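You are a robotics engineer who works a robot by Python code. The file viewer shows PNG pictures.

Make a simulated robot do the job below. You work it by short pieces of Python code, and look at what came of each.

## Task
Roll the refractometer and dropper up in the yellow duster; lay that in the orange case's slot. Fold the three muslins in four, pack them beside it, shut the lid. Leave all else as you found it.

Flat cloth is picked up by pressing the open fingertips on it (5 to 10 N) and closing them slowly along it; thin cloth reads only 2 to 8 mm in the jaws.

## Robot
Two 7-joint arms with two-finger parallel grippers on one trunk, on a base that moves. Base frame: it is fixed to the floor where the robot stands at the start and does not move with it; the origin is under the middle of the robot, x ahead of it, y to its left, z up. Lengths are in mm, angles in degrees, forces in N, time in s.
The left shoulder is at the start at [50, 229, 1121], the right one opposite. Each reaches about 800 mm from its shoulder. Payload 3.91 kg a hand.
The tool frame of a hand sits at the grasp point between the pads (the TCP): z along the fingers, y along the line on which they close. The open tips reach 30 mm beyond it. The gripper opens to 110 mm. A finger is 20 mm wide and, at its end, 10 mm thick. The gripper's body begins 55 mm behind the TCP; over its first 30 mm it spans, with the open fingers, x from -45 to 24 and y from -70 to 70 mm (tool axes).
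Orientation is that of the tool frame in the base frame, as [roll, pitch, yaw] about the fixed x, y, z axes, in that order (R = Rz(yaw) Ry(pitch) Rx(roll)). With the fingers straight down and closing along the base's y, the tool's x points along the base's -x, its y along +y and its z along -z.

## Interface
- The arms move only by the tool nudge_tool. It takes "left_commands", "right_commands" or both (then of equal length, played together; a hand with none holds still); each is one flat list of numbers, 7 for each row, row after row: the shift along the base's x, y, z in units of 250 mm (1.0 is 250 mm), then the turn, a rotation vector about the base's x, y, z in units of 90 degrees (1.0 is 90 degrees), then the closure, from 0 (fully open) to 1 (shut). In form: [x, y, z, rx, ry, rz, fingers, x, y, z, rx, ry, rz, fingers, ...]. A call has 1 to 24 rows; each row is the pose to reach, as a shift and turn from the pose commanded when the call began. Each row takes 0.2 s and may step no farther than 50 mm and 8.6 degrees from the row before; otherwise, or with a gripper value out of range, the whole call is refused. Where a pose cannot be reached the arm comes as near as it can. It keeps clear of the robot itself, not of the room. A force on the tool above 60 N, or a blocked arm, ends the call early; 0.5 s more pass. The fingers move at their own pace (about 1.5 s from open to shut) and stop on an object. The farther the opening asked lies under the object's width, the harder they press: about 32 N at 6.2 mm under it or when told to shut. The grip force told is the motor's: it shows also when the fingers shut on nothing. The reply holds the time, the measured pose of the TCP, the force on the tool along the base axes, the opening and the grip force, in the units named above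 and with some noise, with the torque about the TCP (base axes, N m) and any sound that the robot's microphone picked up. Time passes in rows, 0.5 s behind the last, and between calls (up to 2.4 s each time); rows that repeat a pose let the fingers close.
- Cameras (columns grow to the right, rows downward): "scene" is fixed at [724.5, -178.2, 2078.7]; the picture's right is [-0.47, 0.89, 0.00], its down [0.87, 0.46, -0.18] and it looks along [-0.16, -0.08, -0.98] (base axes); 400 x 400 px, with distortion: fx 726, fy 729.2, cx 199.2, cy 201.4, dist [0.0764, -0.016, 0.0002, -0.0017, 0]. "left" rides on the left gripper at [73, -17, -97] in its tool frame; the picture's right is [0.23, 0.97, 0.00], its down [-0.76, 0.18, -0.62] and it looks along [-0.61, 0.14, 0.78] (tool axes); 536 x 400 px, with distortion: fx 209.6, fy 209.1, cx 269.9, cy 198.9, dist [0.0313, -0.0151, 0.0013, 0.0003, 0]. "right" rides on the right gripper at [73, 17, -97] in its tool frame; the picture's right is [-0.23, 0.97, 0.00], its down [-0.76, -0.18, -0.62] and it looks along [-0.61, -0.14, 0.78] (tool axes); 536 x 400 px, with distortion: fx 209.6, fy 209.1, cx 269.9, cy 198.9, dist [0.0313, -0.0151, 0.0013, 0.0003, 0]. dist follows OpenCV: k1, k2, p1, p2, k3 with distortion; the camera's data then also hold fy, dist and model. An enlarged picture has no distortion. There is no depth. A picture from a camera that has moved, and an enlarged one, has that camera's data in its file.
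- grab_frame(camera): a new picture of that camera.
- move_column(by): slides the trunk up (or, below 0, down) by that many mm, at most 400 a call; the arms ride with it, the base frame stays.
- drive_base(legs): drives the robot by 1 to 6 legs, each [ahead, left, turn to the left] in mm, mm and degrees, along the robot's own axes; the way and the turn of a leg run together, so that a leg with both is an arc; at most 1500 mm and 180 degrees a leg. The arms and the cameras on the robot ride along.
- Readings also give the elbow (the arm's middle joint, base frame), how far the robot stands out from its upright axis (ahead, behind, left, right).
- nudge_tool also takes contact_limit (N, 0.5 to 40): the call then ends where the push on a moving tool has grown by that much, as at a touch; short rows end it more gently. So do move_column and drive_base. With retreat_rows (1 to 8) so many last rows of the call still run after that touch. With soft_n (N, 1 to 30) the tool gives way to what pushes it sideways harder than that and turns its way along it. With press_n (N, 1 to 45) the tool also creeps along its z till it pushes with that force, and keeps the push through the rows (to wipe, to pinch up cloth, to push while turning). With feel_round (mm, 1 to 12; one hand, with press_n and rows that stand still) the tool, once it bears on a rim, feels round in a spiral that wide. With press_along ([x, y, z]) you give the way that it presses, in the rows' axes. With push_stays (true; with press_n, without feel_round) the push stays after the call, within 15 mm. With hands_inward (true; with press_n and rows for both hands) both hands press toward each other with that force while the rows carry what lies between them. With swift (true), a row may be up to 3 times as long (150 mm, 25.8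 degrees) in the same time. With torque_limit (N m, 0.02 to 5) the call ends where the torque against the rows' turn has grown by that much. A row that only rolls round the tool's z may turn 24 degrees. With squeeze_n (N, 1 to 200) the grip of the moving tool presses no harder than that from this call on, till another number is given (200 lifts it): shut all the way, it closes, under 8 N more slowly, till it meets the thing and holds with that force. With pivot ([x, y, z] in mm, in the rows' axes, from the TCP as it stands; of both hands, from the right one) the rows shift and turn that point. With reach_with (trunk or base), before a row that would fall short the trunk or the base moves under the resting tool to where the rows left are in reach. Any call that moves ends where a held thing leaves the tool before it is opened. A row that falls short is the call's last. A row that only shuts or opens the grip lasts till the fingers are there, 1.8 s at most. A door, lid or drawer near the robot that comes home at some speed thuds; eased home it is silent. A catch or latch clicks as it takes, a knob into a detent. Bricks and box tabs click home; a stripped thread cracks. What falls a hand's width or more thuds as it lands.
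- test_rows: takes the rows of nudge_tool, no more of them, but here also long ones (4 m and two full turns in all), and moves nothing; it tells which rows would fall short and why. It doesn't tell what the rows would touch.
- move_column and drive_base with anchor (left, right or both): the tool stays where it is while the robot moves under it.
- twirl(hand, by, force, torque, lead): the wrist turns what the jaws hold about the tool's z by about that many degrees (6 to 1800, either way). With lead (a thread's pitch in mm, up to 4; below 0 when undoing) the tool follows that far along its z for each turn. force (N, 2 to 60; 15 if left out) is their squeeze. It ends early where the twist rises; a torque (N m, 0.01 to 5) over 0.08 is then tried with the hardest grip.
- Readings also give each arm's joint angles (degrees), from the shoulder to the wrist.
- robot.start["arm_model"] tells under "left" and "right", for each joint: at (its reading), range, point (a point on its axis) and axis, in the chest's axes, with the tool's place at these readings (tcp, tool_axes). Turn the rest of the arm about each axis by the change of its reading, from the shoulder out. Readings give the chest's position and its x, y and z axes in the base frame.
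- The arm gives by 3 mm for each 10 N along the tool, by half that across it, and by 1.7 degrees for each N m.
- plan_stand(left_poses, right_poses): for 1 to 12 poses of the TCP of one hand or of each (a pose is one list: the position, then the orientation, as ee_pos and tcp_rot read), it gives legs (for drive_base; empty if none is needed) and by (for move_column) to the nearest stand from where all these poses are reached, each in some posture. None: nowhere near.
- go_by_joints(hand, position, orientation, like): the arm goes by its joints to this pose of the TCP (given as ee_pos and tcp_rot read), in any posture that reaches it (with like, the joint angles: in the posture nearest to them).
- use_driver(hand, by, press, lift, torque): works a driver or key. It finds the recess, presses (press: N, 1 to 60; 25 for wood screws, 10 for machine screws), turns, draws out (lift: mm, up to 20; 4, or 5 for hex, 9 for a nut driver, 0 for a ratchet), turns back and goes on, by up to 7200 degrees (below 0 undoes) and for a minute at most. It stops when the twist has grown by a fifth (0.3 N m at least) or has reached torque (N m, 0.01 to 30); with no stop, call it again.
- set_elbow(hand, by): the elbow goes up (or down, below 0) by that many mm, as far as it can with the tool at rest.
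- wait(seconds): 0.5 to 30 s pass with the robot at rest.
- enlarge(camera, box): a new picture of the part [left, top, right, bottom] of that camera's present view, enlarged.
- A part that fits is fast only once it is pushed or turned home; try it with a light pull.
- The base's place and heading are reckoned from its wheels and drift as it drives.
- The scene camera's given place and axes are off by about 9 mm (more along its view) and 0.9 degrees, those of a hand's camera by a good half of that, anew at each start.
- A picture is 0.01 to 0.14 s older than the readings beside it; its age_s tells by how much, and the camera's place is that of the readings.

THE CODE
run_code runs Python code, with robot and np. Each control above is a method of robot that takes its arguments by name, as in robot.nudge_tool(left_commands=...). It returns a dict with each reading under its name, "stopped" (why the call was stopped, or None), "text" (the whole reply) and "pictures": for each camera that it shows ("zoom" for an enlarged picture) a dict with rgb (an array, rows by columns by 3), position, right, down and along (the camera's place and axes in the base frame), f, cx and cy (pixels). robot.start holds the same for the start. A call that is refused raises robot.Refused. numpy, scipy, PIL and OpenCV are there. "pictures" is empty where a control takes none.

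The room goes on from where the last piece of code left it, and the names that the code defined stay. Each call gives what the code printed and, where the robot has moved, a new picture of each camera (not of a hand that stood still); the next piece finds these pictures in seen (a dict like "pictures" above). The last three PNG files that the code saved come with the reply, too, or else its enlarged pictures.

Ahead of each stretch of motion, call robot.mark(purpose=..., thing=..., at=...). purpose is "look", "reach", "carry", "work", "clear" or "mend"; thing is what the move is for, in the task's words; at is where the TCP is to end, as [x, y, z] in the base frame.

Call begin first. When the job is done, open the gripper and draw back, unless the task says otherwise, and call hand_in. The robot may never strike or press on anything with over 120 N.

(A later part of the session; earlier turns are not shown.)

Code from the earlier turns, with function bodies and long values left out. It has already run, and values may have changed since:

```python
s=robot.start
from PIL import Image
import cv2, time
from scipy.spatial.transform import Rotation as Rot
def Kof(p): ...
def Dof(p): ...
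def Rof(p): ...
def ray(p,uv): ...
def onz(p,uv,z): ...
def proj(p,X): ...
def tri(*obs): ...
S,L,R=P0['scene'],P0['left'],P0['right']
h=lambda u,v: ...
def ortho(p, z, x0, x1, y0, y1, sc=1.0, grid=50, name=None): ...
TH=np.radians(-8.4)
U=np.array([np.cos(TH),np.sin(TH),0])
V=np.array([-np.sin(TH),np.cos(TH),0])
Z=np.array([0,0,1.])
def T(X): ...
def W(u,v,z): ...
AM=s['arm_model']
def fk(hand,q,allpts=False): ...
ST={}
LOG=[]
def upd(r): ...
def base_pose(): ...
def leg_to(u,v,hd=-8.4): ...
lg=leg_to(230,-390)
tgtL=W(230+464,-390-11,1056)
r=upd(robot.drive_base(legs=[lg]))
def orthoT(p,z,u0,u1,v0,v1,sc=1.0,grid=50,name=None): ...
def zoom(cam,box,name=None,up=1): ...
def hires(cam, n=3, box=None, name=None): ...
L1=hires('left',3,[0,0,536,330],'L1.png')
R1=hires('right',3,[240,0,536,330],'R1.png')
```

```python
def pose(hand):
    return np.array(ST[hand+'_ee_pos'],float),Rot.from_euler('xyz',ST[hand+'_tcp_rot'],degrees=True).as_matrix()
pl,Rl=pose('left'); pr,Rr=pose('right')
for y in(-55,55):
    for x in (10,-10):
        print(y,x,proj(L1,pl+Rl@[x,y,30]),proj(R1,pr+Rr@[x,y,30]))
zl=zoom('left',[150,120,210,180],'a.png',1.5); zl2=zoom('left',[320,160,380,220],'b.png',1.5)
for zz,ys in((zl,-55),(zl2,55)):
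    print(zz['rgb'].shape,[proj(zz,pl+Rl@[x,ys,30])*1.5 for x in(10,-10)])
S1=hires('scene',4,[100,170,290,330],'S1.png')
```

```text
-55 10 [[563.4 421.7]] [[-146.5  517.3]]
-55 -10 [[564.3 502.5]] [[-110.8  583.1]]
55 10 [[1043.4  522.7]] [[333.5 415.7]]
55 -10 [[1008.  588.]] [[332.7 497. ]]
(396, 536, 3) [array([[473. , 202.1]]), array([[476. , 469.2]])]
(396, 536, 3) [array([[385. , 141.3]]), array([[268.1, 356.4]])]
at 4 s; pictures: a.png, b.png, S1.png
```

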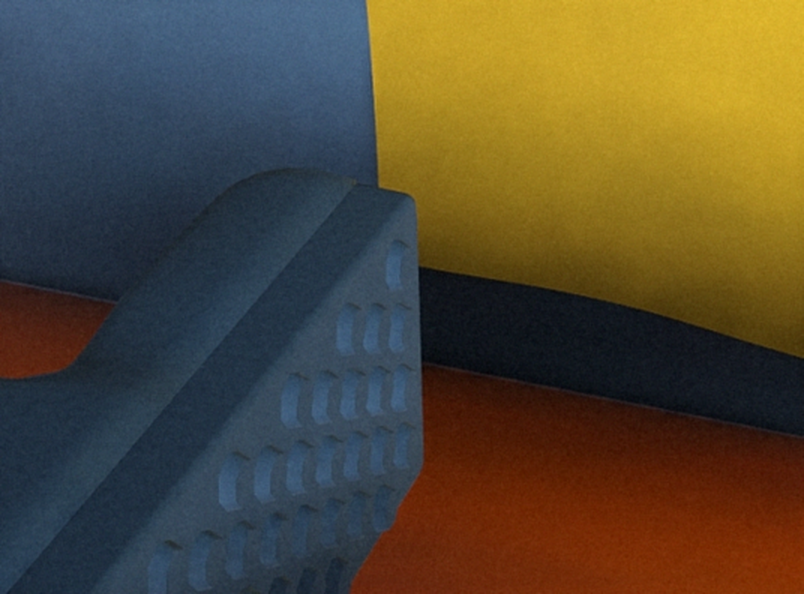

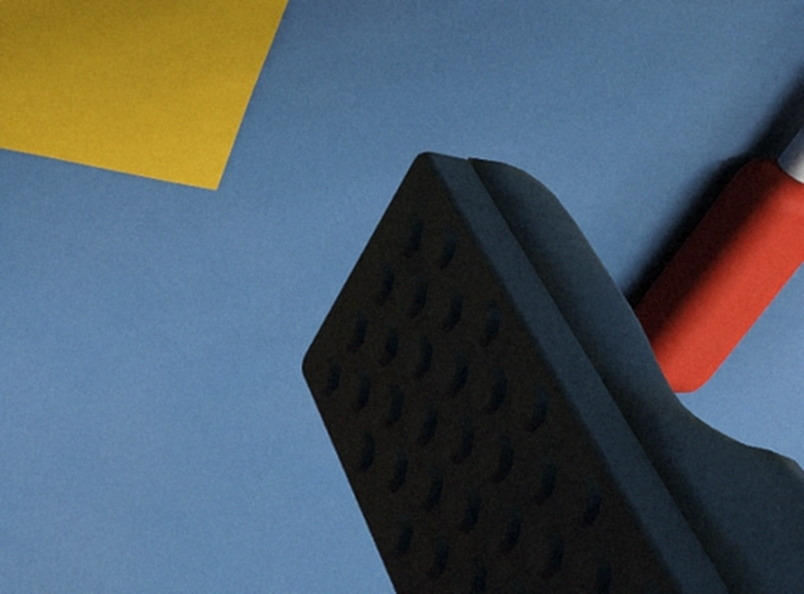

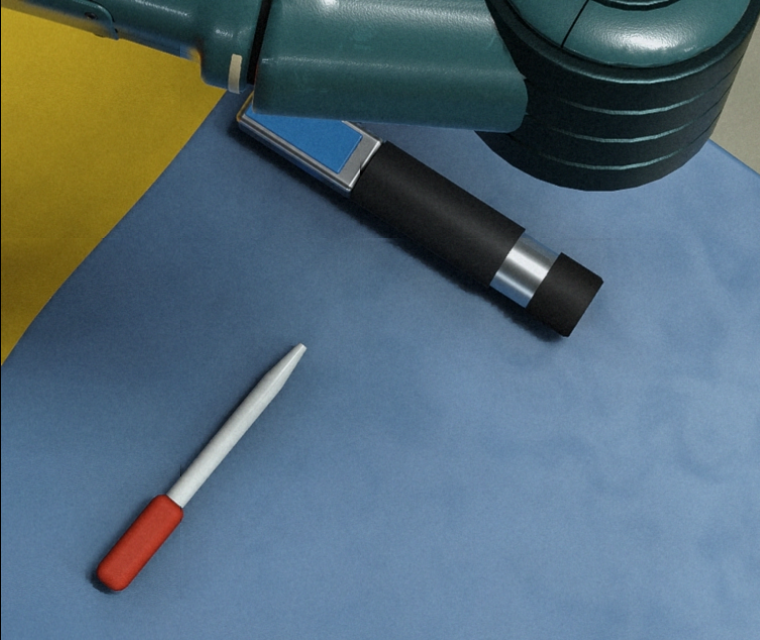

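```python
from scipy.interpolate import CubicSpline, PchipInterpolator
RT=np.array([U,V,Z]).T   # table axes in base frame
R0=np.diag([-1.,1,-1])
def ori(yaw=0,tilt=0,side=0):
    # yaw about up; then lean: tilt>0 fingers point to +u; side>0 fingers point to +v (table axes)
    return RT@Rot.from_euler('x',side,degrees=True).as_matrix()@Rot.from_euler('y',-tilt,degrees=True).as_matrix()@Rot.from_euler('z',yaw,degrees=True).as_matrix()@R0
def clo(w): return float(np.clip(1-w/110.,0,1))
GR={'left':0.0,'right':0.0}
def wp(u,v,z,R,w=None,tip=False):
    p=W(u,v,z)
    if tip: p=p-R[:,2]*30
    return (p,R,None if w is None else clo(w))
def dense(hand,wps,N=400,smooth=True,start=None):
    p0,Rs=pose(hand) if start is None else start
    Ps=[p0];Rv=[np.zeros(3)];G=[GR[hand]]
    for p,Rm,g in wps:
        Ps.append(np.array(p,float)); Rv.append(Rot.from_matrix(Rm@Rs.T).as_rotvec()); G.append(G[-1] if g is None else g)
    Ps=np.array(Ps);Rv=np.array(Rv);G=np.array(G)
    return Ps,Rv,G
def plan(left=None,right=None,vmax=40.,wmax=7.5,ease=True,nmin=1,smooth=True,gmax=0.14):
    hs={k:v for k,v in(('left',left),('right',right)) if v}
    D={k:dense(k,v) for k,v in hs.items()}
    def cost(Ps,Rv,G):
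        Rr=Rot.from_rotvec(Rv)
        return np.maximum.reduce([np.linalg.norm(np.diff(Ps,axis=0),axis=1)/vmax,np.degrees((Rr[1:]*Rr[:-1].inv()).magnitude())/wmax,np.abs(np.diff(G))/gmax])+1e-6
    same=len(set(len(v) for v in hs.values()))==1
    C={k:cost(*d) for k,d in D.items()}
    if same:
        c=np.max(list(C.values()),axis=0); C={k:c for k in C}
    sg=np.linspace(0,1,601); F={}
    for k,(Ps,Rv,G) in D.items():
        t=np.r_[0,np.cumsum(C[k])]; t/=t[-1]; Y=np.c_[Ps,Rv,G]
        if smooth and len(t)>2: F[k]=PchipInterpolator(t,Y)(sg)
        else: F[k]=np.array([np.interp(sg,t,Y[:,j]) for j in range(7)]).T
    c=np.max([cost(f[:,:3],f[:,3:6],f[:,6]) for f in F.values()],axis=0); tt=np.r_[0,np.cumsum(c)]
    n=max(nmin,int(np.ceil(tt[-1]+(1.0 if ease and tt[-1]>1.5 else 0))))
    w=np.ones(n)
    if ease and n>2: w[0]=w[-1]=0.5
    tk=np.cumsum(w)/w.sum()*tt[-1]; sk=np.interp(tk,tt,sg)
    out={}
    for k,f in F.items():
        y=np.array([np.interp(sk,sg,f[:,j]) for j in range(7)]).T
        p0,Rs=pose(k)
        out[k]=[(r[:3],Rot.from_rotvec(r[3:6]).as_matrix()@Rs,float(np.clip(r[6],0,1))) for r in y]
    return out
def torows(seq,p0,Rs):
    o=[]
    for p,Rm,g in seq:
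        o+=list((p-p0)/250.)+list(np.degrees(Rot.from_matrix(Rm@Rs.T).as_rotvec())/90.)+[g]
    return [float(x) for x in o]
def show(r=None):
    for hd in('left','right'):
        p,Rm=pose(hd); Rt=RT.T@Rm
        print(hd[0].upper(),'tcp',T(p),'tip',T(p+30*Rm[:,2]),'z',np.round(Rt[:,2],2).tolist(),'y',np.round(Rt[:,1],2).tolist(),'F',T(ST[hd+'_force']),'w',ST[hd+'_gripper_width'],'gf',ST[hd+'_finger_force'],'q',np.round(ST[hd+'_joint angles']).astype(int).tolist(),'elb',T(ST[hd+'_elbow']))
    print('t',ST['t'],'chest',T(ST['chest position']),'stopped',ST.get('stopped'))
    if r is not None:
        ex=[l for l in r['text'].split('\n') if not any(l.startswith(k) for k in('t:','left_ee','left_tcp','left_force:','left_ft','left_grip','left_fing','left_joint','left_elb','right_ee','right_tcp','right_force:','right_ft','right_grip','right_fing','right_joint','right_elb','trunk travel','robot x','stands out','chest'))]
        if ex: print('\n'.join(ex))
def test(pl):
    n=len(next(iter(pl.values()))); idx=np.unique(np.linspace(0,n-1,min(n,24)).round().astype(int))
    kw={k+'_commands':torows([v[i] for i in idx],*pose(k)) for k,v in pl.items()}
    print(n,'rows;',robot.test_rows(**kw)['text'])
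def run(pl,quiet=False,**opt):
    n=len(next(iter(pl.values()))); i=0; r=None
    nch=int(np.ceil(n/24)); sz=int(np.ceil(n/nch))
    while i<n:
        kw={k+'_commands':torows(v[i:i+sz],*pose(k)) for k,v in pl.items()}
        r=upd(robot.nudge_tool(**kw,**opt))
        for k,v in pl.items(): GR[k]=v[min(n,i+sz)-1][2]
        i+=sz
        if r['stopped']: break
    if not quiet: show(r)
    return r
def mark(purpose,thing,w): robot.mark(purpose=purpose,thing=thing,at=[float(x) for x in (w[0] if isinstance(w,tuple) else w)])
# measures
print('D tip  L',T(onz(L1,(1284,387),861)),' S',T(onz(S1,(305,345),861)))
print('D neck L',T(onz(L1,(1172,536),866)),' S',T(onz(S1,(176,499),866)),'end S',T(onz(S1,(104,587),866)))
print('bulb w',np.linalg.norm(onz(S1,(128,521),866)-onz(S1,(154,545),866)))
print('R eye S',T(onz(S1,(588,310),872)),'dia',np.linalg.norm(onz(S1,(432,168),872)-onz(S1,(396,223),872)))
for uv in[(1277,111),(1419,144),(1367,231),(1231,199)]: print('prism L',T(onz(L1,uv,882)))
print('prism S',T(onz(S1,(385,141),882)),T(onz(S1,(350,190),882)),T(onz(S1,(238,120),882)))
print('duster FL',T(onz(L1,(993,537),858)),'NR',T(onz(R1,(700,235),858)))
pl=plan(left=[wp(745,-175,975,ori(0),50)],right=[wp(690,-610,1130,ori(0,20),60)]); test(pl)
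```

```text
D tip  L [ 668.5 -158.1  861. ]  S [ 665.  -174.9  861. ]
D neck L [ 752.  -165.5  866. ]  S [ 748.4 -179.7  866. ] end S [ 794.7 -182.1  866. ]
bulb w 14.69601804577992
R eye S [584.3 -87.3 872. ] dia 27.867075914398725
prism L [ 583.1 -243.1  882. ]
prism L [ 579.6 -188.4  882. ]
prism L [ 606.3 -185.8  882. ]
prism L [ 609.1 -242.2  882. ]
prism S [ 577.8 -196.9  882. ] [ 603.2 -196.5  882. ] [ 606.9 -251.9  882. ]
duster FL [ 779.3 -255.7  858. ] NR [ 529.2 -502.4  858. ]
8 rows; every row is in reach
at 4 s; pictures: scene
```

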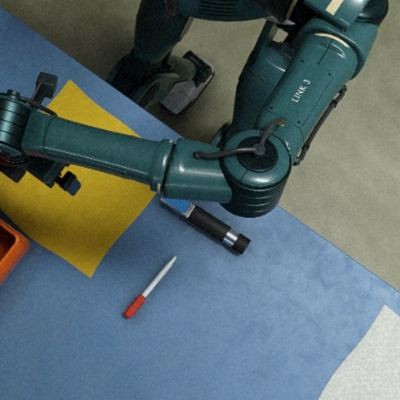

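```python
wl=[wp(750,-215,1010,ori(-2),65),wp(762,-167,945,ori(-3),45)]; wr=[wp(600,-700,1120,ori(0,10),80),wp(690,-600,1130,ori(0,20),46)]
mark('reach','dropper',wl[-1])
r=run(plan(left=wl,right=wr))
L2=hires('left',3,[60,0,480,280],'L2.png'); R2=hires('right',3,[0,0,536,300],'R2.png')
```

```text
L tcp [ 762.3 -167.7  945.4] tip [ 762.1 -167.7  915.4] z [-0.01, 0.0, -1.0] y [0.05, 1.0, -0.0] F [-0.1 -0.1  0.2] w 46.5 gf 0.1 q [102, 36, -106, 81, -79, 83, -140] elb [ 532.5   21.9 1167.9]
R tcp [ 690.5 -600.1 1130.3] tip [ 700.7 -600.1 1102.1] z [0.34, -0.0, -0.94] y [-0.0, 1.0, -0.0] F [-0.1  0.2 -0.5] w 46.2 gf 0.1 q [-28, 138, 45, 106, -63, 70, -133] elb [ 399.9 -798.1 1327.1]
t 6.6 chest [ 225.2 -372.7 1120.5] stopped None
left joints allow a turn about the tool's z of: [30.0, -320.0]
right joints allow a turn about the tool's z of: [310.0, -40.0]
at 7 s; pictures: scene, right, left, L2.png, R2.png
```

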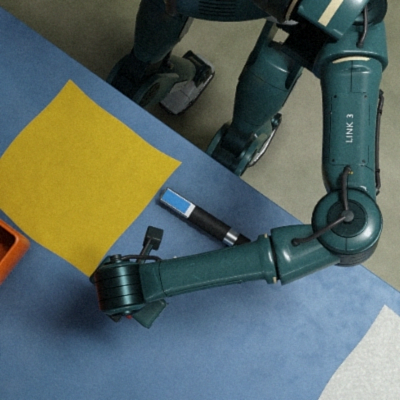

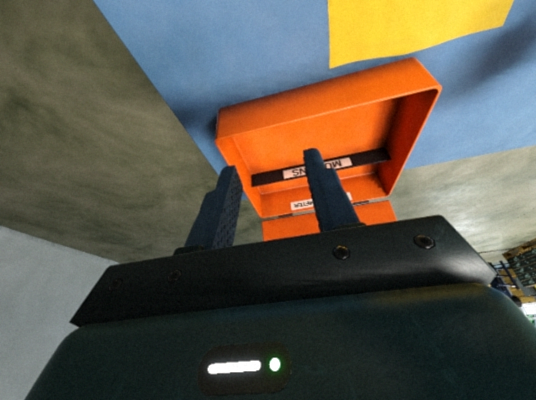

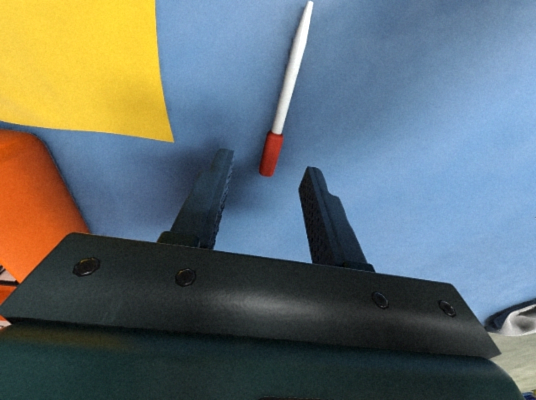

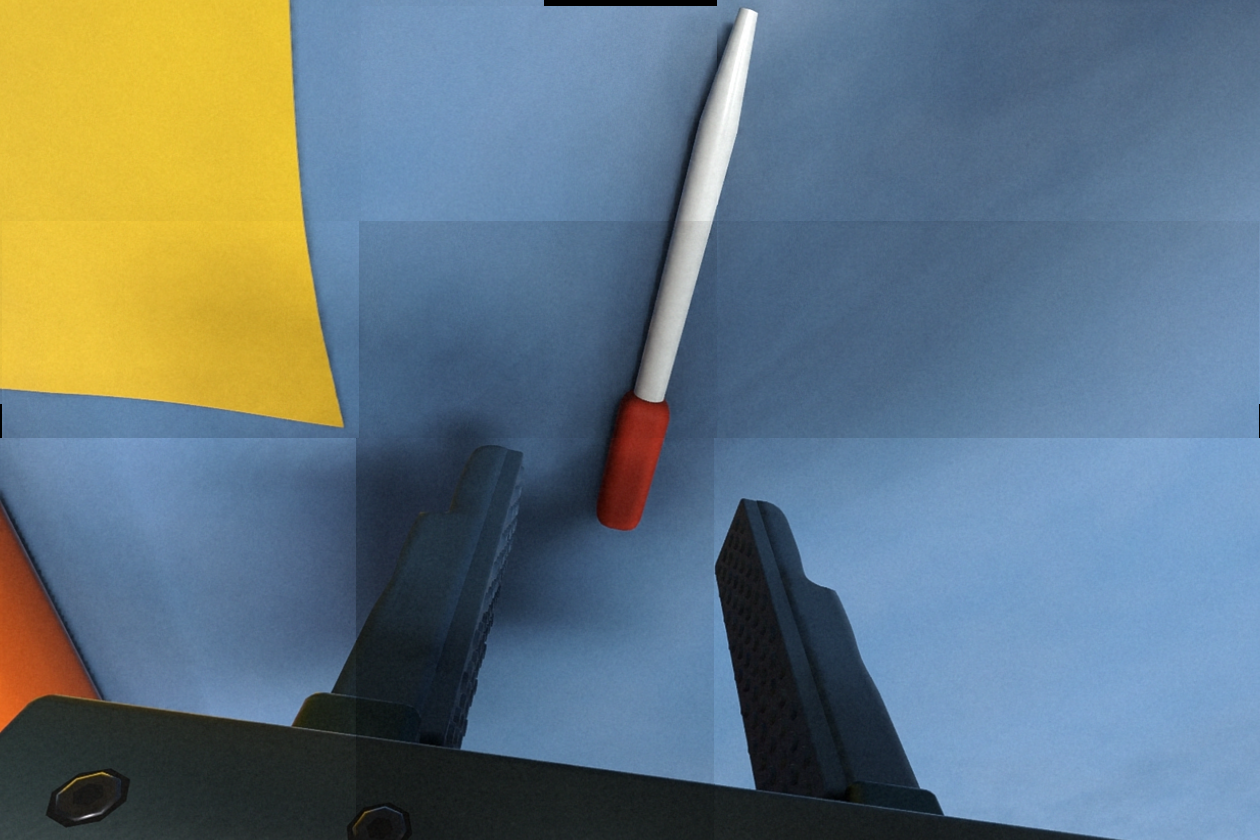

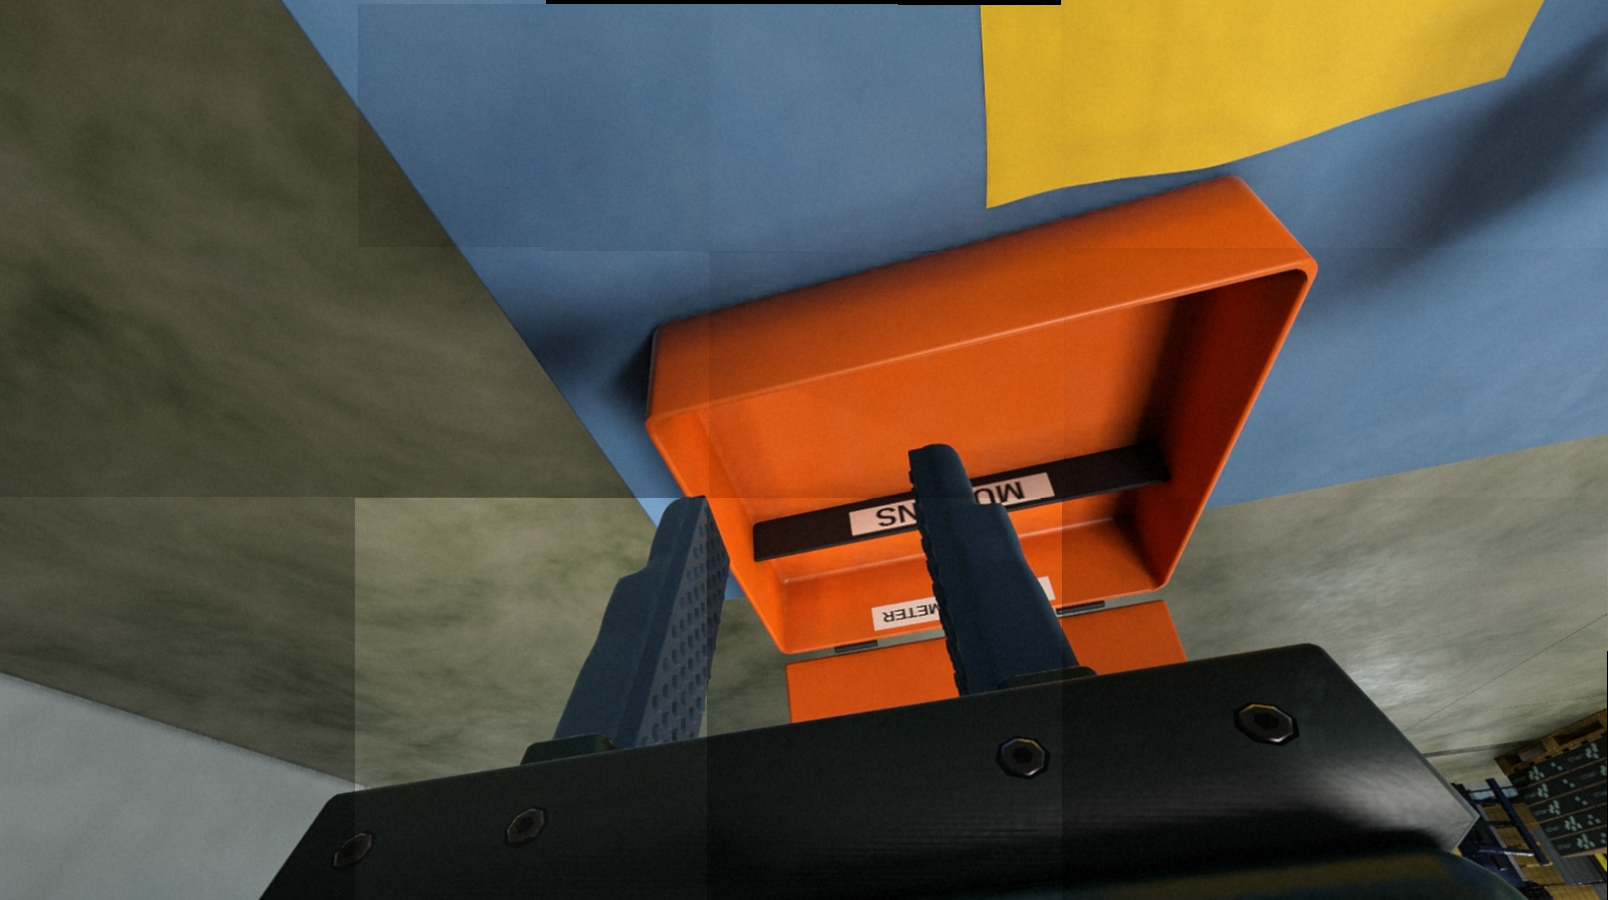

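```python
print('FL',[ (T(x),e) for x,e in [tri((L1,(993,537)),(L2,(344,428)))]], [ (T(x),e) for x,e in [tri((R2,(1505,77)),(L2,(344,428)))]])
x,e=tri((L1,(1284,387)),(L2,(748,10))); print('D tip',T(x),e)
x,e=tri((L1,(1172,536)),(L2,(652,398))); print('D neck',T(x),e)
for z in(861,865): print(z,T(onz(L2,(748,10),z)),T(onz(L2,(652,398),z)),T(onz(L2,(635,460),z)),T(onz(L2,(617,525),z)))
print('duster FR',T(onz(R2,(987,208),857)),'FL',T(onz(R2,(1505,77),857)),T(onz(L2,(344,428),857)))
for n,uv,z in[('botNR',(655,328),857),('botNL',(1240,177),857),('div bot R',(754,523),861),('div bot L',(1140,444),861),('back bot R',(783,580),861),('back bot L',(1117,519),861),('table far',(1607,436),857),('table far',(735,599),857),('table right',(283,0),857)]: print(n,T(onz(R2,uv,z)))
for z in(930,938,945):
    print(z,[T(onz(R2,uv,z))[:2] for uv in[(646,420),(1318,265),(1165,590),(782,652)]])
for z in(890,900,910): print('div top',z,[T(onz(R2,uv,z))[:2] for uv in[(755,561),(1170,480)]])
x,e=tri((L1,(783,620)),(R2,(1314,265))); print('rim NL',T(x),e)
zoom('right',[240,130,420,250],'a.png',2);
```

```text
FL [(array([ 782.4, -253.7,  854.4]), [1.0, 1.0])] [(array([ 786.8, -255.7,  850.5]), [1.1, 1.1])]
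D tip [ 668.7 -158.   860.8] [0.1, 0.1]
D neck [ 754.5 -161.3  860.9] [0.1, 0.1]
861 [ 668.8 -158.1  861. ] [ 754.5 -161.3  861. ] [ 774.9 -162.6  861. ] [ 799.4 -164.2  861. ]
865 [ 669.2 -158.6  865. ] [ 753.1 -161.7  865. ] [ 773. -163.  865.] [ 797.  -164.5  865. ]
duster FR [ 782.8 -503.3  857. ] FL [ 784.3 -261.4  857. ] [ 782.2 -252.9  857. ]
botNR [ 802.8 -698.   857. ]
botNL [ 800.5 -373.1  857. ]
div bot R [ 992.6 -693.2  861. ]
div bot L [ 990.2 -382.7  861. ]
back bot R [1084.9 -691.5  861. ]
back bot L [1086.1 -381.6  861. ]
table far [1103.1   15.6  857. ]
table far [1108.8 -747.7  857. ]
table right [ 633.5 -776.3  857. ]
930 [array([ 807.2, -700.9]), array([ 806.7, -366.8]), array([1104.8, -360.4]), array([1100.3, -700.2])]
938 [array([ 800.7, -697.4]), array([ 800.2, -373.3]), array([1089.4, -367.1]), array([1085. , -696.7])]
945 [array([ 794.9, -694.3]), array([ 794.5, -379. ]), array([1075.8, -373. ]), array([1071.6, -693.6])]
div top 890 [array([1006.5, -697.3]), array([1004.1, -367.6])]
div top 900 [array([ 992.9, -693.6]), array([ 990.6, -374.7])]
div top 910 [array([ 979.3, -689.9]), array([ 977.1, -381.7])]
rim NL [ 807.7 -366.9  927.4] [0.5, 0.5]
at 7 s; pictures: a.png
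```

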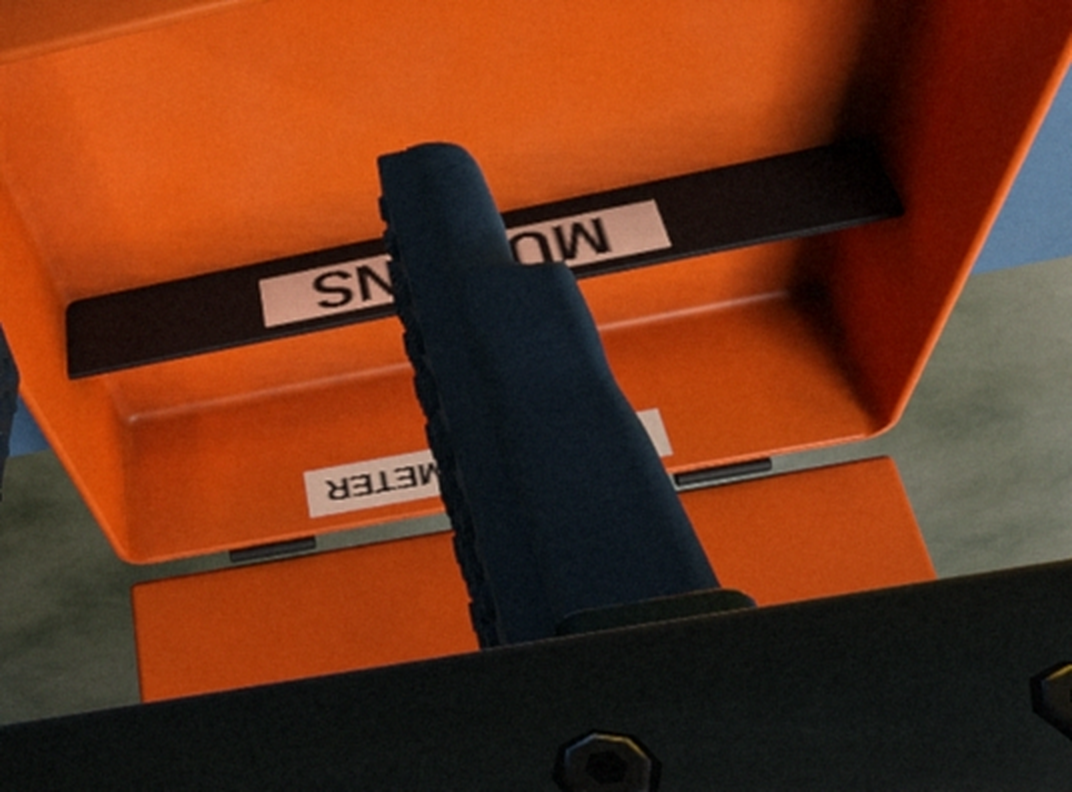

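```python
ZT=854.
w=wp(765,-162,ZT+33.5,ori(-2.7),32)
mark('reach','dropper',w)
r=run(plan(left=[w],vmax=25),quiet=True)
show(r)
def grip(hand,wd,n=1,**opt):
    hs=[hand] if isinstance(hand,str) else hand
    return run({hd:[(*pose(hd),clo(wd))]*n for hd in hs},**opt)
r=grip('left',0,squeeze_n=6)
```

```text
L tcp [ 764.4 -162.6  888.6] tip [ 764.7 -162.6  858.6] z [0.01, -0.0, -1.0] y [0.05, 1.0, -0.0] F [ 0.4 -1.2  3.6] w 31.5 gf 0.3 q [96, 36, -107, 81, -83, 77, -140] elb [ 535.3   23.6 1141.2]
R tcp [ 689.6 -601.2 1130.4] tip [ 699.9 -601.2 1102.2] z [0.34, -0.0, -0.94] y [-0.0, 1.0, -0.0] F [ 0.   0.  -0.4] w 46.2 gf 0.1 q [-27, 138, 44, 107, -63, 70, -133] elb [ 398.9 -798.3 1326.9]
t 8.0 chest [ 225.  -373.1 1120.6] stopped None
left joints allow a turn about the tool's z of: [30.0, -320.0]
L tcp [ 764.1 -162.3  888.8] tip [ 764.3 -162.3  858.8] z [0.01, -0.0, -1.0] y [0.05, 1.0, -0.0] F [ 0.2 -0.4  2.7] w 0.0 gf 6.3 q [96, 36, -107, 81, -83, 77, -140] elb [ 535.3   23.6 1141.2]
R tcp [ 689.7 -601.  1130.5] tip [ 700.  -601.  1102.3] z [0.34, -0.0, -0.94] y [-0.0, 1.0, -0.0] F [ 0.   0.  -0.4] w 46.2 gf 0.0 q [-27, 138, 44, 107, -63, 70, -133] elb [ 398.9 -798.3 1326.9]
t 10.2 chest [ 225.  -372.9 1120.6] stopped None
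left_mean force: [0.01, -0.62, 2.89]
right_mean force: [0.02, 0.04, -0.43]
left joints allow a turn about the tool's z of: [30.0, -320.0]
at 10 s; pictures: scene, left
```

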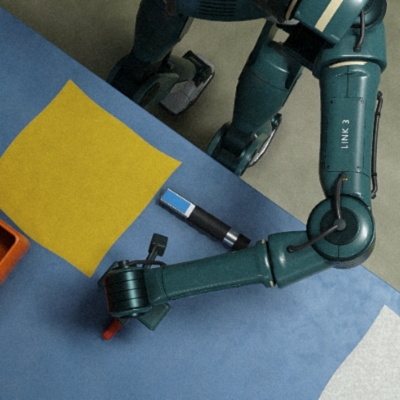

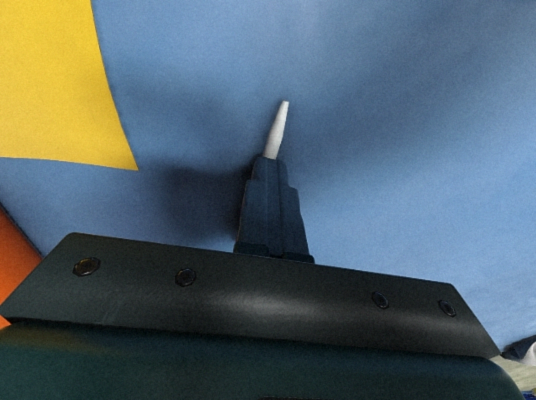

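```python
a=zoom('left',[215,80,345,210],'a.png',2); b=zoom('scene',[80,270,170,360],'b.png',2)
print(T(onz(seen['left'],(286,101),864)))
print(r['text'])
```

```text
[ 716.9 -161.3  864. ]
t: 10.2
left_ee_pos: [732.2, -272.2, 888.8]
left_tcp_rot: [-180.0, 0.4, 168.6]
left_force: [0.1, -0.4, 2.7]
left_mean force: [0.01, -0.62, 2.89]
left_ft_torque: [0.01, -0.02, 0.01]
left_gripper_width: 0.0
left_finger_force: 6.3
left_joint angles: [95.9, 35.9, -107.0, 80.7, -83.3, 77.2, -139.7]
left_elbow: [533.0, -54.9, 1141.2]
right_ee_pos: [594.5, -695.3, 1130.5]
right_tcp_rot: [-179.9, 20.0, 171.8]
right_force: [0.0, 0.0, -0.4]
right_mean force: [0.02, 0.04, -0.43]
right_ft_torque: [0.01, 0.0, 0.01]
right_gripper_width: 46.2
right_finger_force: 0.0
right_joint angles: [-27.3, 137.9, 44.5, 106.6, -63.4, 70.1, -132.7]
right_elbow: [278.0, -848.0, 1326.9]
left joints allow a turn about the tool's z of: [30.0, -320.0]
trunk travel left (down, up): [-341.0, 162.0]
robot x, y, heading: [169.2, -403.1, -7.8]
stands out: [590.0, 300.0, 470.0, 500.0]
chest position: [168.1, -401.8, 1120.6]
chest axes: [[0.9898, -0.1427, 0.0003], [0.1427, 0.9898, 0.0001], [-0.0003, -0.0001, 1.0]]
at 10 s; pictures: a.png, b.png
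```

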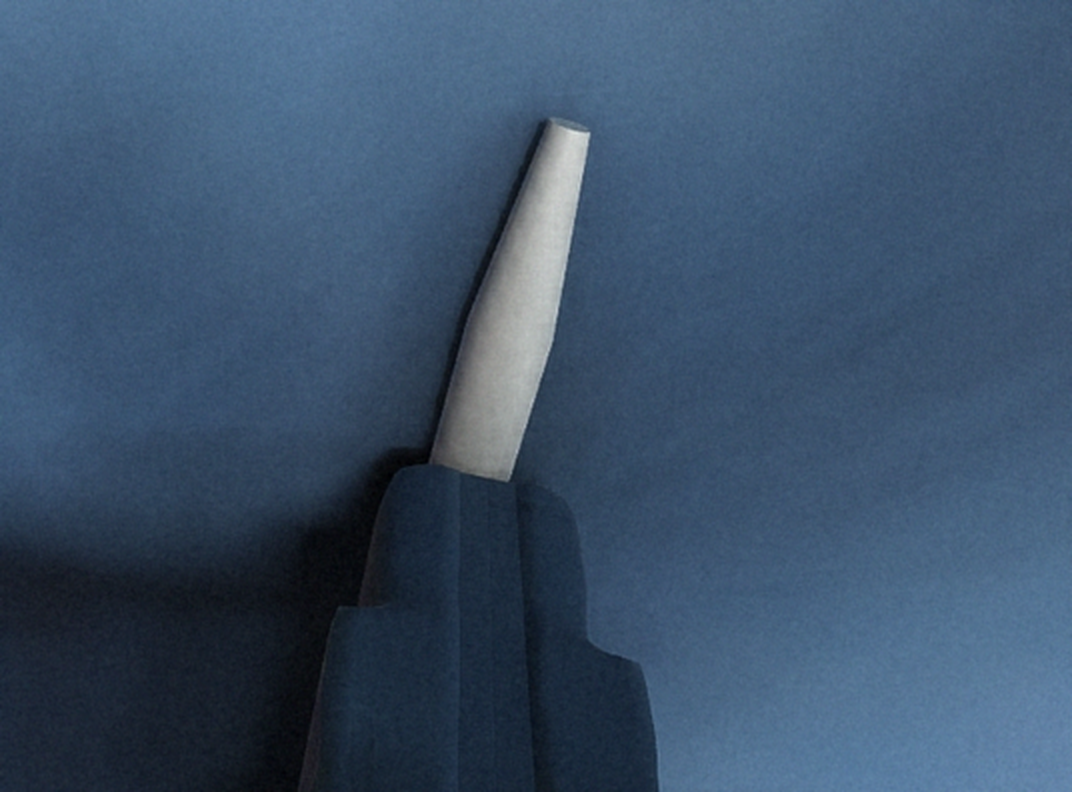

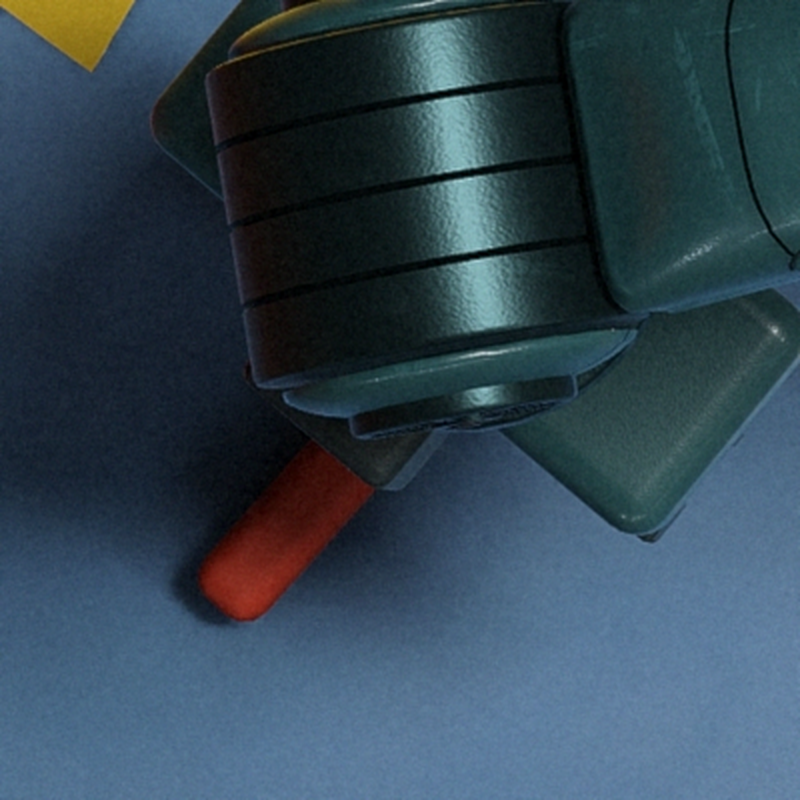

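```python
L3=hires('left',3,[60,0,480,280],'L3.png')
pl_,Rl_=pose('left')
print('f',a['f'],a['rgb'].shape)
for uv0,uv1 in[((432,455),(514,470)),((468,320),(553,338))]:
    o,d0=ray(a,np.array(uv0)/2);o,d1=ray(a,np.array(uv1)/2); ang=np.arccos(d0@d1); dm=(d0+d1)/2
    print('tube dist',8.9/ang,T(o+dm*8.9/ang))
for uv0,uv1 in[((637,385),(667,390)),((700,128),(738,135))]:
    o,d0=ray(L2,uv0);o,d1=ray(L2,uv1); ang=np.arccos(d0@d1); dm=(d0+d1)/2
    print('L2 tube dist',8.9/ang,T(o+dm*8.9/ang))
print('tips proj',[proj(a,pl_+Rl_@[10,y,30])*2 for y in(-10,0,10)])
print('S bulb end',T(onz(b,(218/2,606/2),866)),'was 794.7 -182.1')
print('S tube dia',np.linalg.norm(onz(S1,(204,447),864)-onz(S1,(220,461),864)))
c=zoom('left',[110,145,160,195],'c.png',1.5); print(c['f'],c['rgb'].shape)
```

```text
f 640.2 (396, 536, 3)
tube dist 139.65440921596434 [ 752.2 -163.9  861.2]
tube dist 137.41819449320363 [ 738.5 -162.5  857.6]
L2 tube dist 194.0998857467625 [ 751.8 -161.8  860.1]
L2 tube dist 181.3713461910518 [ 689.9 -158.8  862.5]
tips proj [array([[399. , 453.5]]), array([[488.6, 472.5]]), array([[576.5, 491.1]])]
S bulb end [ 841.6 -190.   866. ] was 794.7 -182.1
S tube dia 8.887913940508716
1665.8 (396, 536, 3)
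at 10 s; pictures: L3.png, c.png
```

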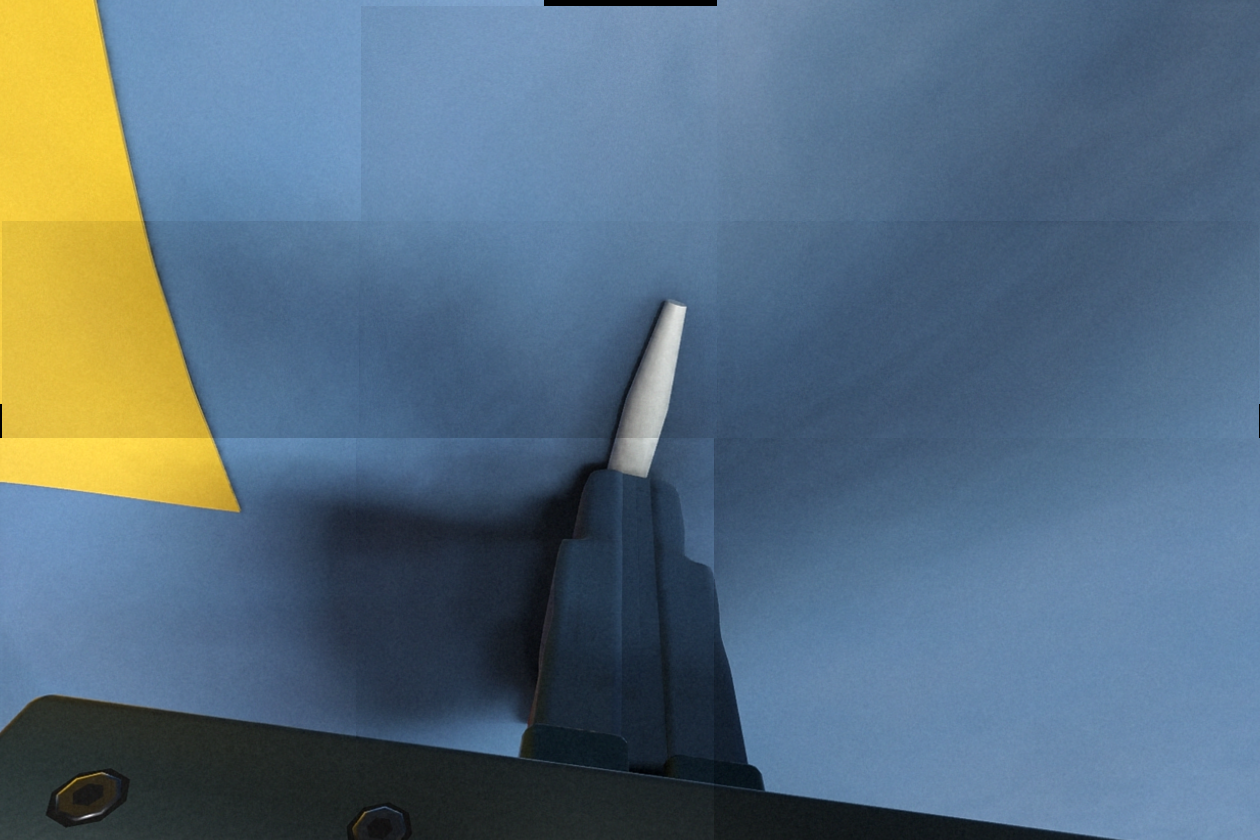

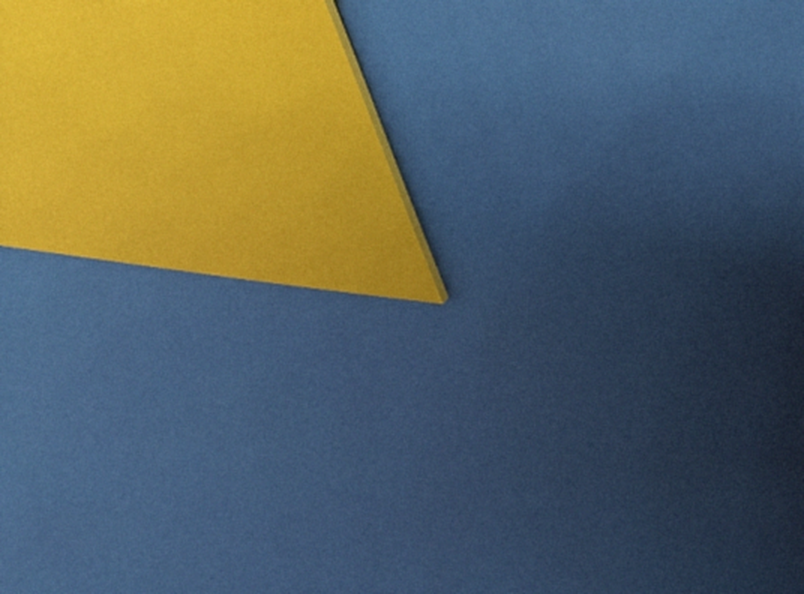

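```python
w=wp(760,-166,915,ori(-2.7),0)
mark('carry','dropper',wp(709,-378,890,ori(-90)))
r=run(plan(left=[w],vmax=14))
a=zoom('left',[215,60,345,210],'a.png',2)
```

```text
L tcp [ 760.3 -165.2  913.5] tip [ 760.2 -165.3  883.5] z [-0.0, -0.0, -1.0] y [0.04, 1.0, -0.0] F [0.1 0.  0. ] w 0.0 gf 5.6 q [98, 36, -106, 82, -82, 80, -139] elb [ 532.8   26.2 1152.2]
R tcp [ 689.9 -600.9 1130.4] tip [ 700.1 -600.9 1102.2] z [0.34, -0.0, -0.94] y [-0.0, 1.0, -0.0] F [-0.   0.1 -0.4] w 46.2 gf 0.0 q [-27, 138, 44, 107, -63, 70, -133] elb [ 398.9 -798.3 1326.9]
t 11.2 chest [ 225.2 -372.8 1120.5] stopped None
left joints allow a turn about the tool's z of: [30.0, -320.0]
at 11 s; pictures: scene, left, a.png
```

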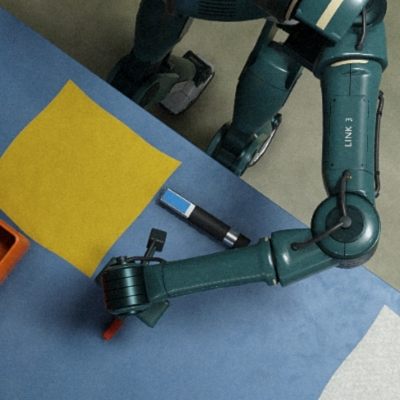

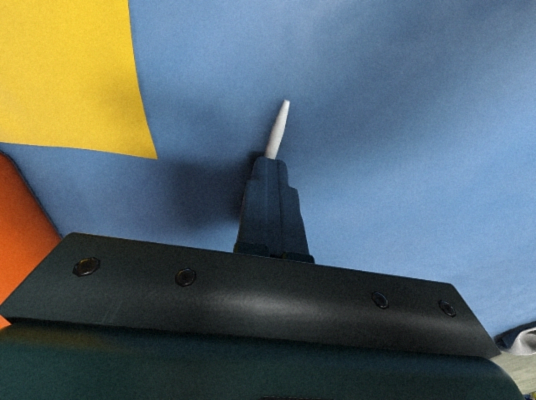

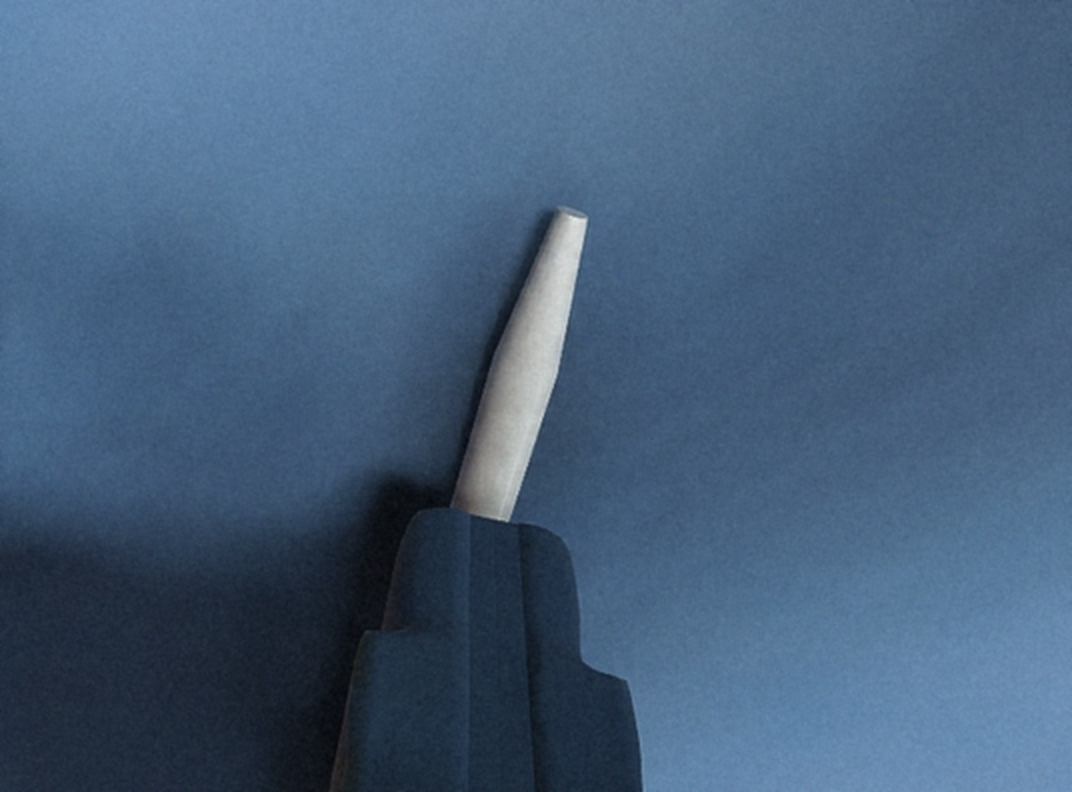

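```python
ws=[wp(735,-260,938,ori(-45),0),wp(712,-350,918,ori(-87),0),wp(709,-361,893,ori(-90),0)]
mark('carry','dropper',ws[-1])
pl=plan(left=ws,vmax=30); test(pl)
r=run(pl)
L4=hires('left',2,[0,0,536,300],'L4.png')
orthoT(L4,860,500,900,-600,-200,2,name='o.png');
```

```text
14 rows; left hand would fall short: row 8, 9, 10, 11, 12, 13, 14 (row 8: joint 7 at its end (1 is at the shoulder); short by 7.0 mm and 3.0 degrees; another posture of the arm reaches the last pose; with reach_with the robot looks for a place from which the rows are in reach)
L tcp [ 731.2 -274.8  937.7] tip [ 731.4 -274.7  907.7] z [0.01, 0.0, -1.0] y [0.79, 0.61, 0.01] F [0.5 0.2 0.3] w 0.0 gf 6.5 q [90, 26, -89, 86, -90, 91, -172] elb [ 562.1  -26.2 1122.8]
R tcp [ 689.9 -600.8 1129.5] tip [ 700.1 -600.8 1101.3] z [0.34, -0.0, -0.94] y [-0.0, 1.0, -0.0] F [ 0.3  0.3 -0.5] w 46.2 gf 0.0 q [-28, 138, 44, 107, -64, 70, -132] elb [ 400.  -799.  1328.1]
t 13.4 chest [ 225.1 -372.9 1122.7] stopped None
left hand out of reach, approached as far as the arm can: row 8 (row 8: joint 7 at its end (1 is at the shoulder); short by 7.0 mm and 3.0 degrees)
left joints allow a turn about the tool's z of: [0.0, -340.0]
at 13 s; pictures: scene, left, L4.png, o.png
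```

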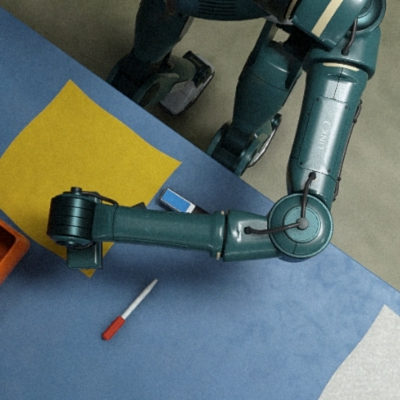

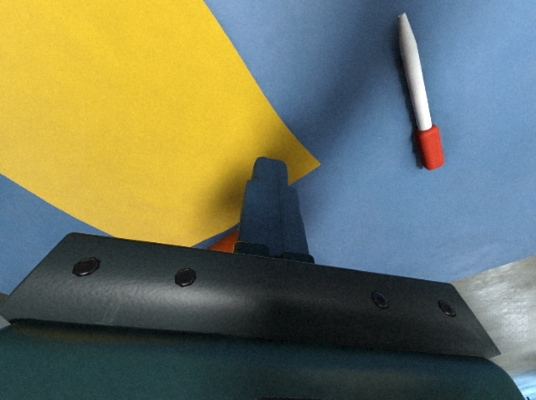

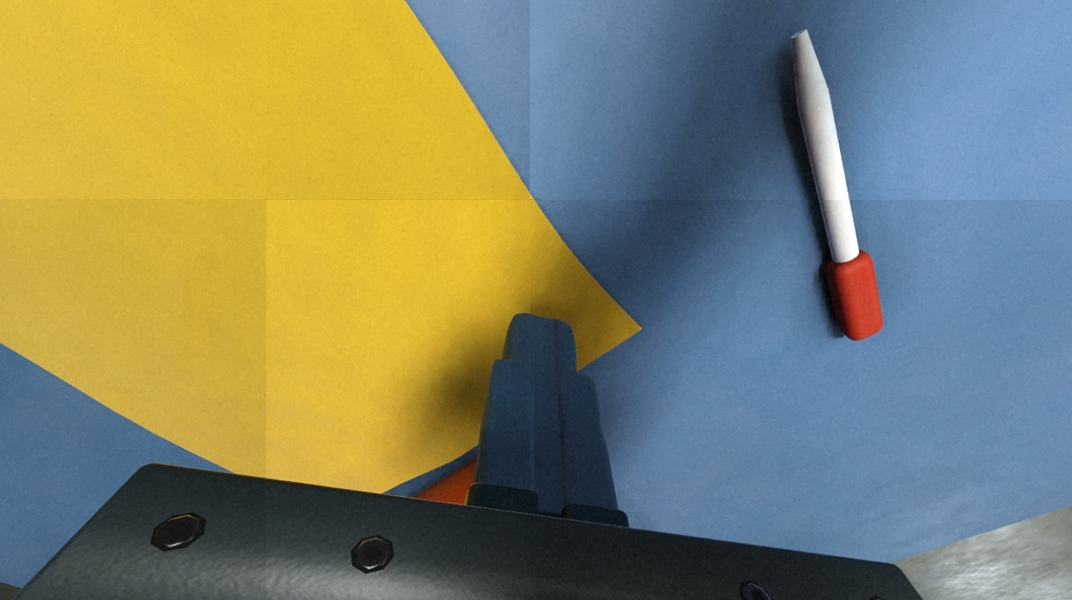

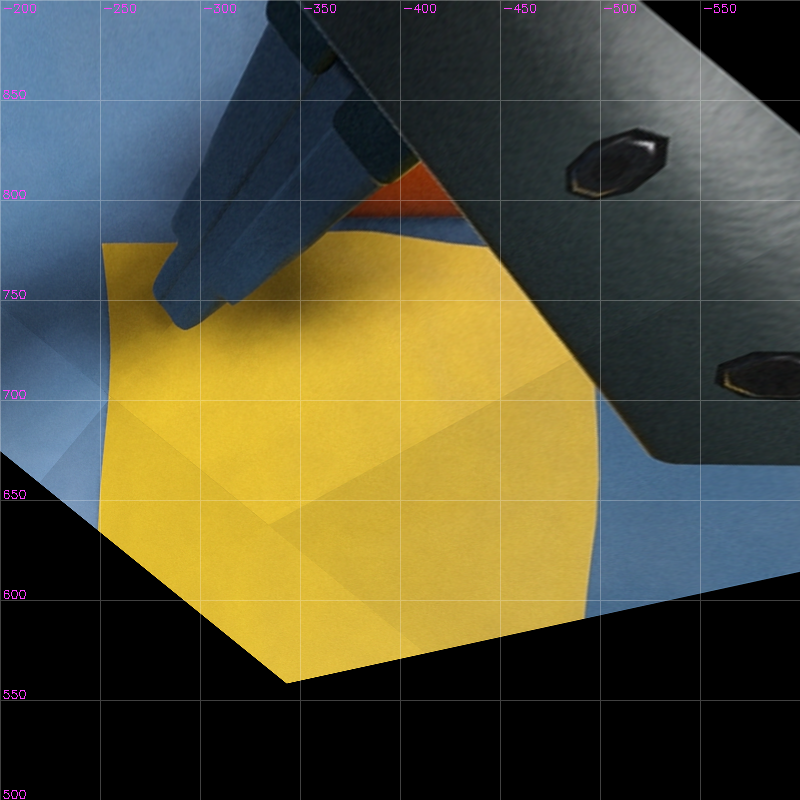

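```python
from scipy.optimize import least_squares
NOM={'left':(np.array([73,-17,-97.]),None),'right':(np.array([73,17,-97.]),None)}
def nomR(hand):
    p=s['pictures'][hand]; Rm=Rot.from_euler('xyz',s[hand+'_tcp_rot'],degrees=True).as_matrix(); return Rm.T@Rof(p)
CR={h_:nomR(h_) for h_ in('left','right')}
print(np.round(CR['left'],3).tolist())
def toolof(p,hand):
    Rm=Rof(p)@CR[hand].T; return np.array(p['position'])-Rm@NOM[hand][0],Rm
def corr(p,hand,x):
    t,Rm=toolof(p,hand); q=dict(p)
    Rc=Rm@Rot.from_rotvec(np.radians(x[3:6])).as_matrix()@CR[hand]
    q['position']=t+Rm@(NOM[hand][0]+x[:3]); q['right'],q['down'],q['along']=Rc.T; return q
def crop(p,uv,r=40,k=6):
    u,v=int(uv[0]),int(uv[1]); im=np.pad(p['rgb'],((r,r),(r,r),(0,0)))[v:v+2*r,u:u+2*r]
    im=cv2.resize(im,None,fx=k,fy=k,interpolation=cv2.INTER_CUBIC); im=(255*(im/255.)**0.6).astype(np.uint8)
    c=int((r+0.5+uv[0]-u)*k),int((r+0.5+uv[1]-v)*k); cv2.circle(im,c,3,(255,0,0),1); return im
def sheet(items,name,nc=4,r=25,k=6):
    ims=[crop(p,uv,r,k) for p,uv in items]
    while len(ims)%nc: ims.append(np.zeros_like(ims[0]))
    Image.fromarray(np.vstack([np.hstack(ims[i:i+nc]) for i in range(0,len(ims),nc)])).save(name)
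sheet([(L1,(546,420)),(L1,(548,499)),(L1,(1057,526)),(L1,(1018,591)),(L2,(523,451)),(L2,(743,499)),(L2,(715,570)),(L2,(344,428)),(R1,(337,418)),(R1,(336,496)),(R2,(706,496)),(R2,(909,451)),(L1,(993,537)),(L3,(239,512)),(L4,(641,329)),(R2,(1505,77))],'sh.png')
```

```text
[[0.227, -0.762, -0.607], [0.974, 0.177, 0.142], [-0.001, -0.623, 0.782]]
at 13 s; pictures: sh.png
```

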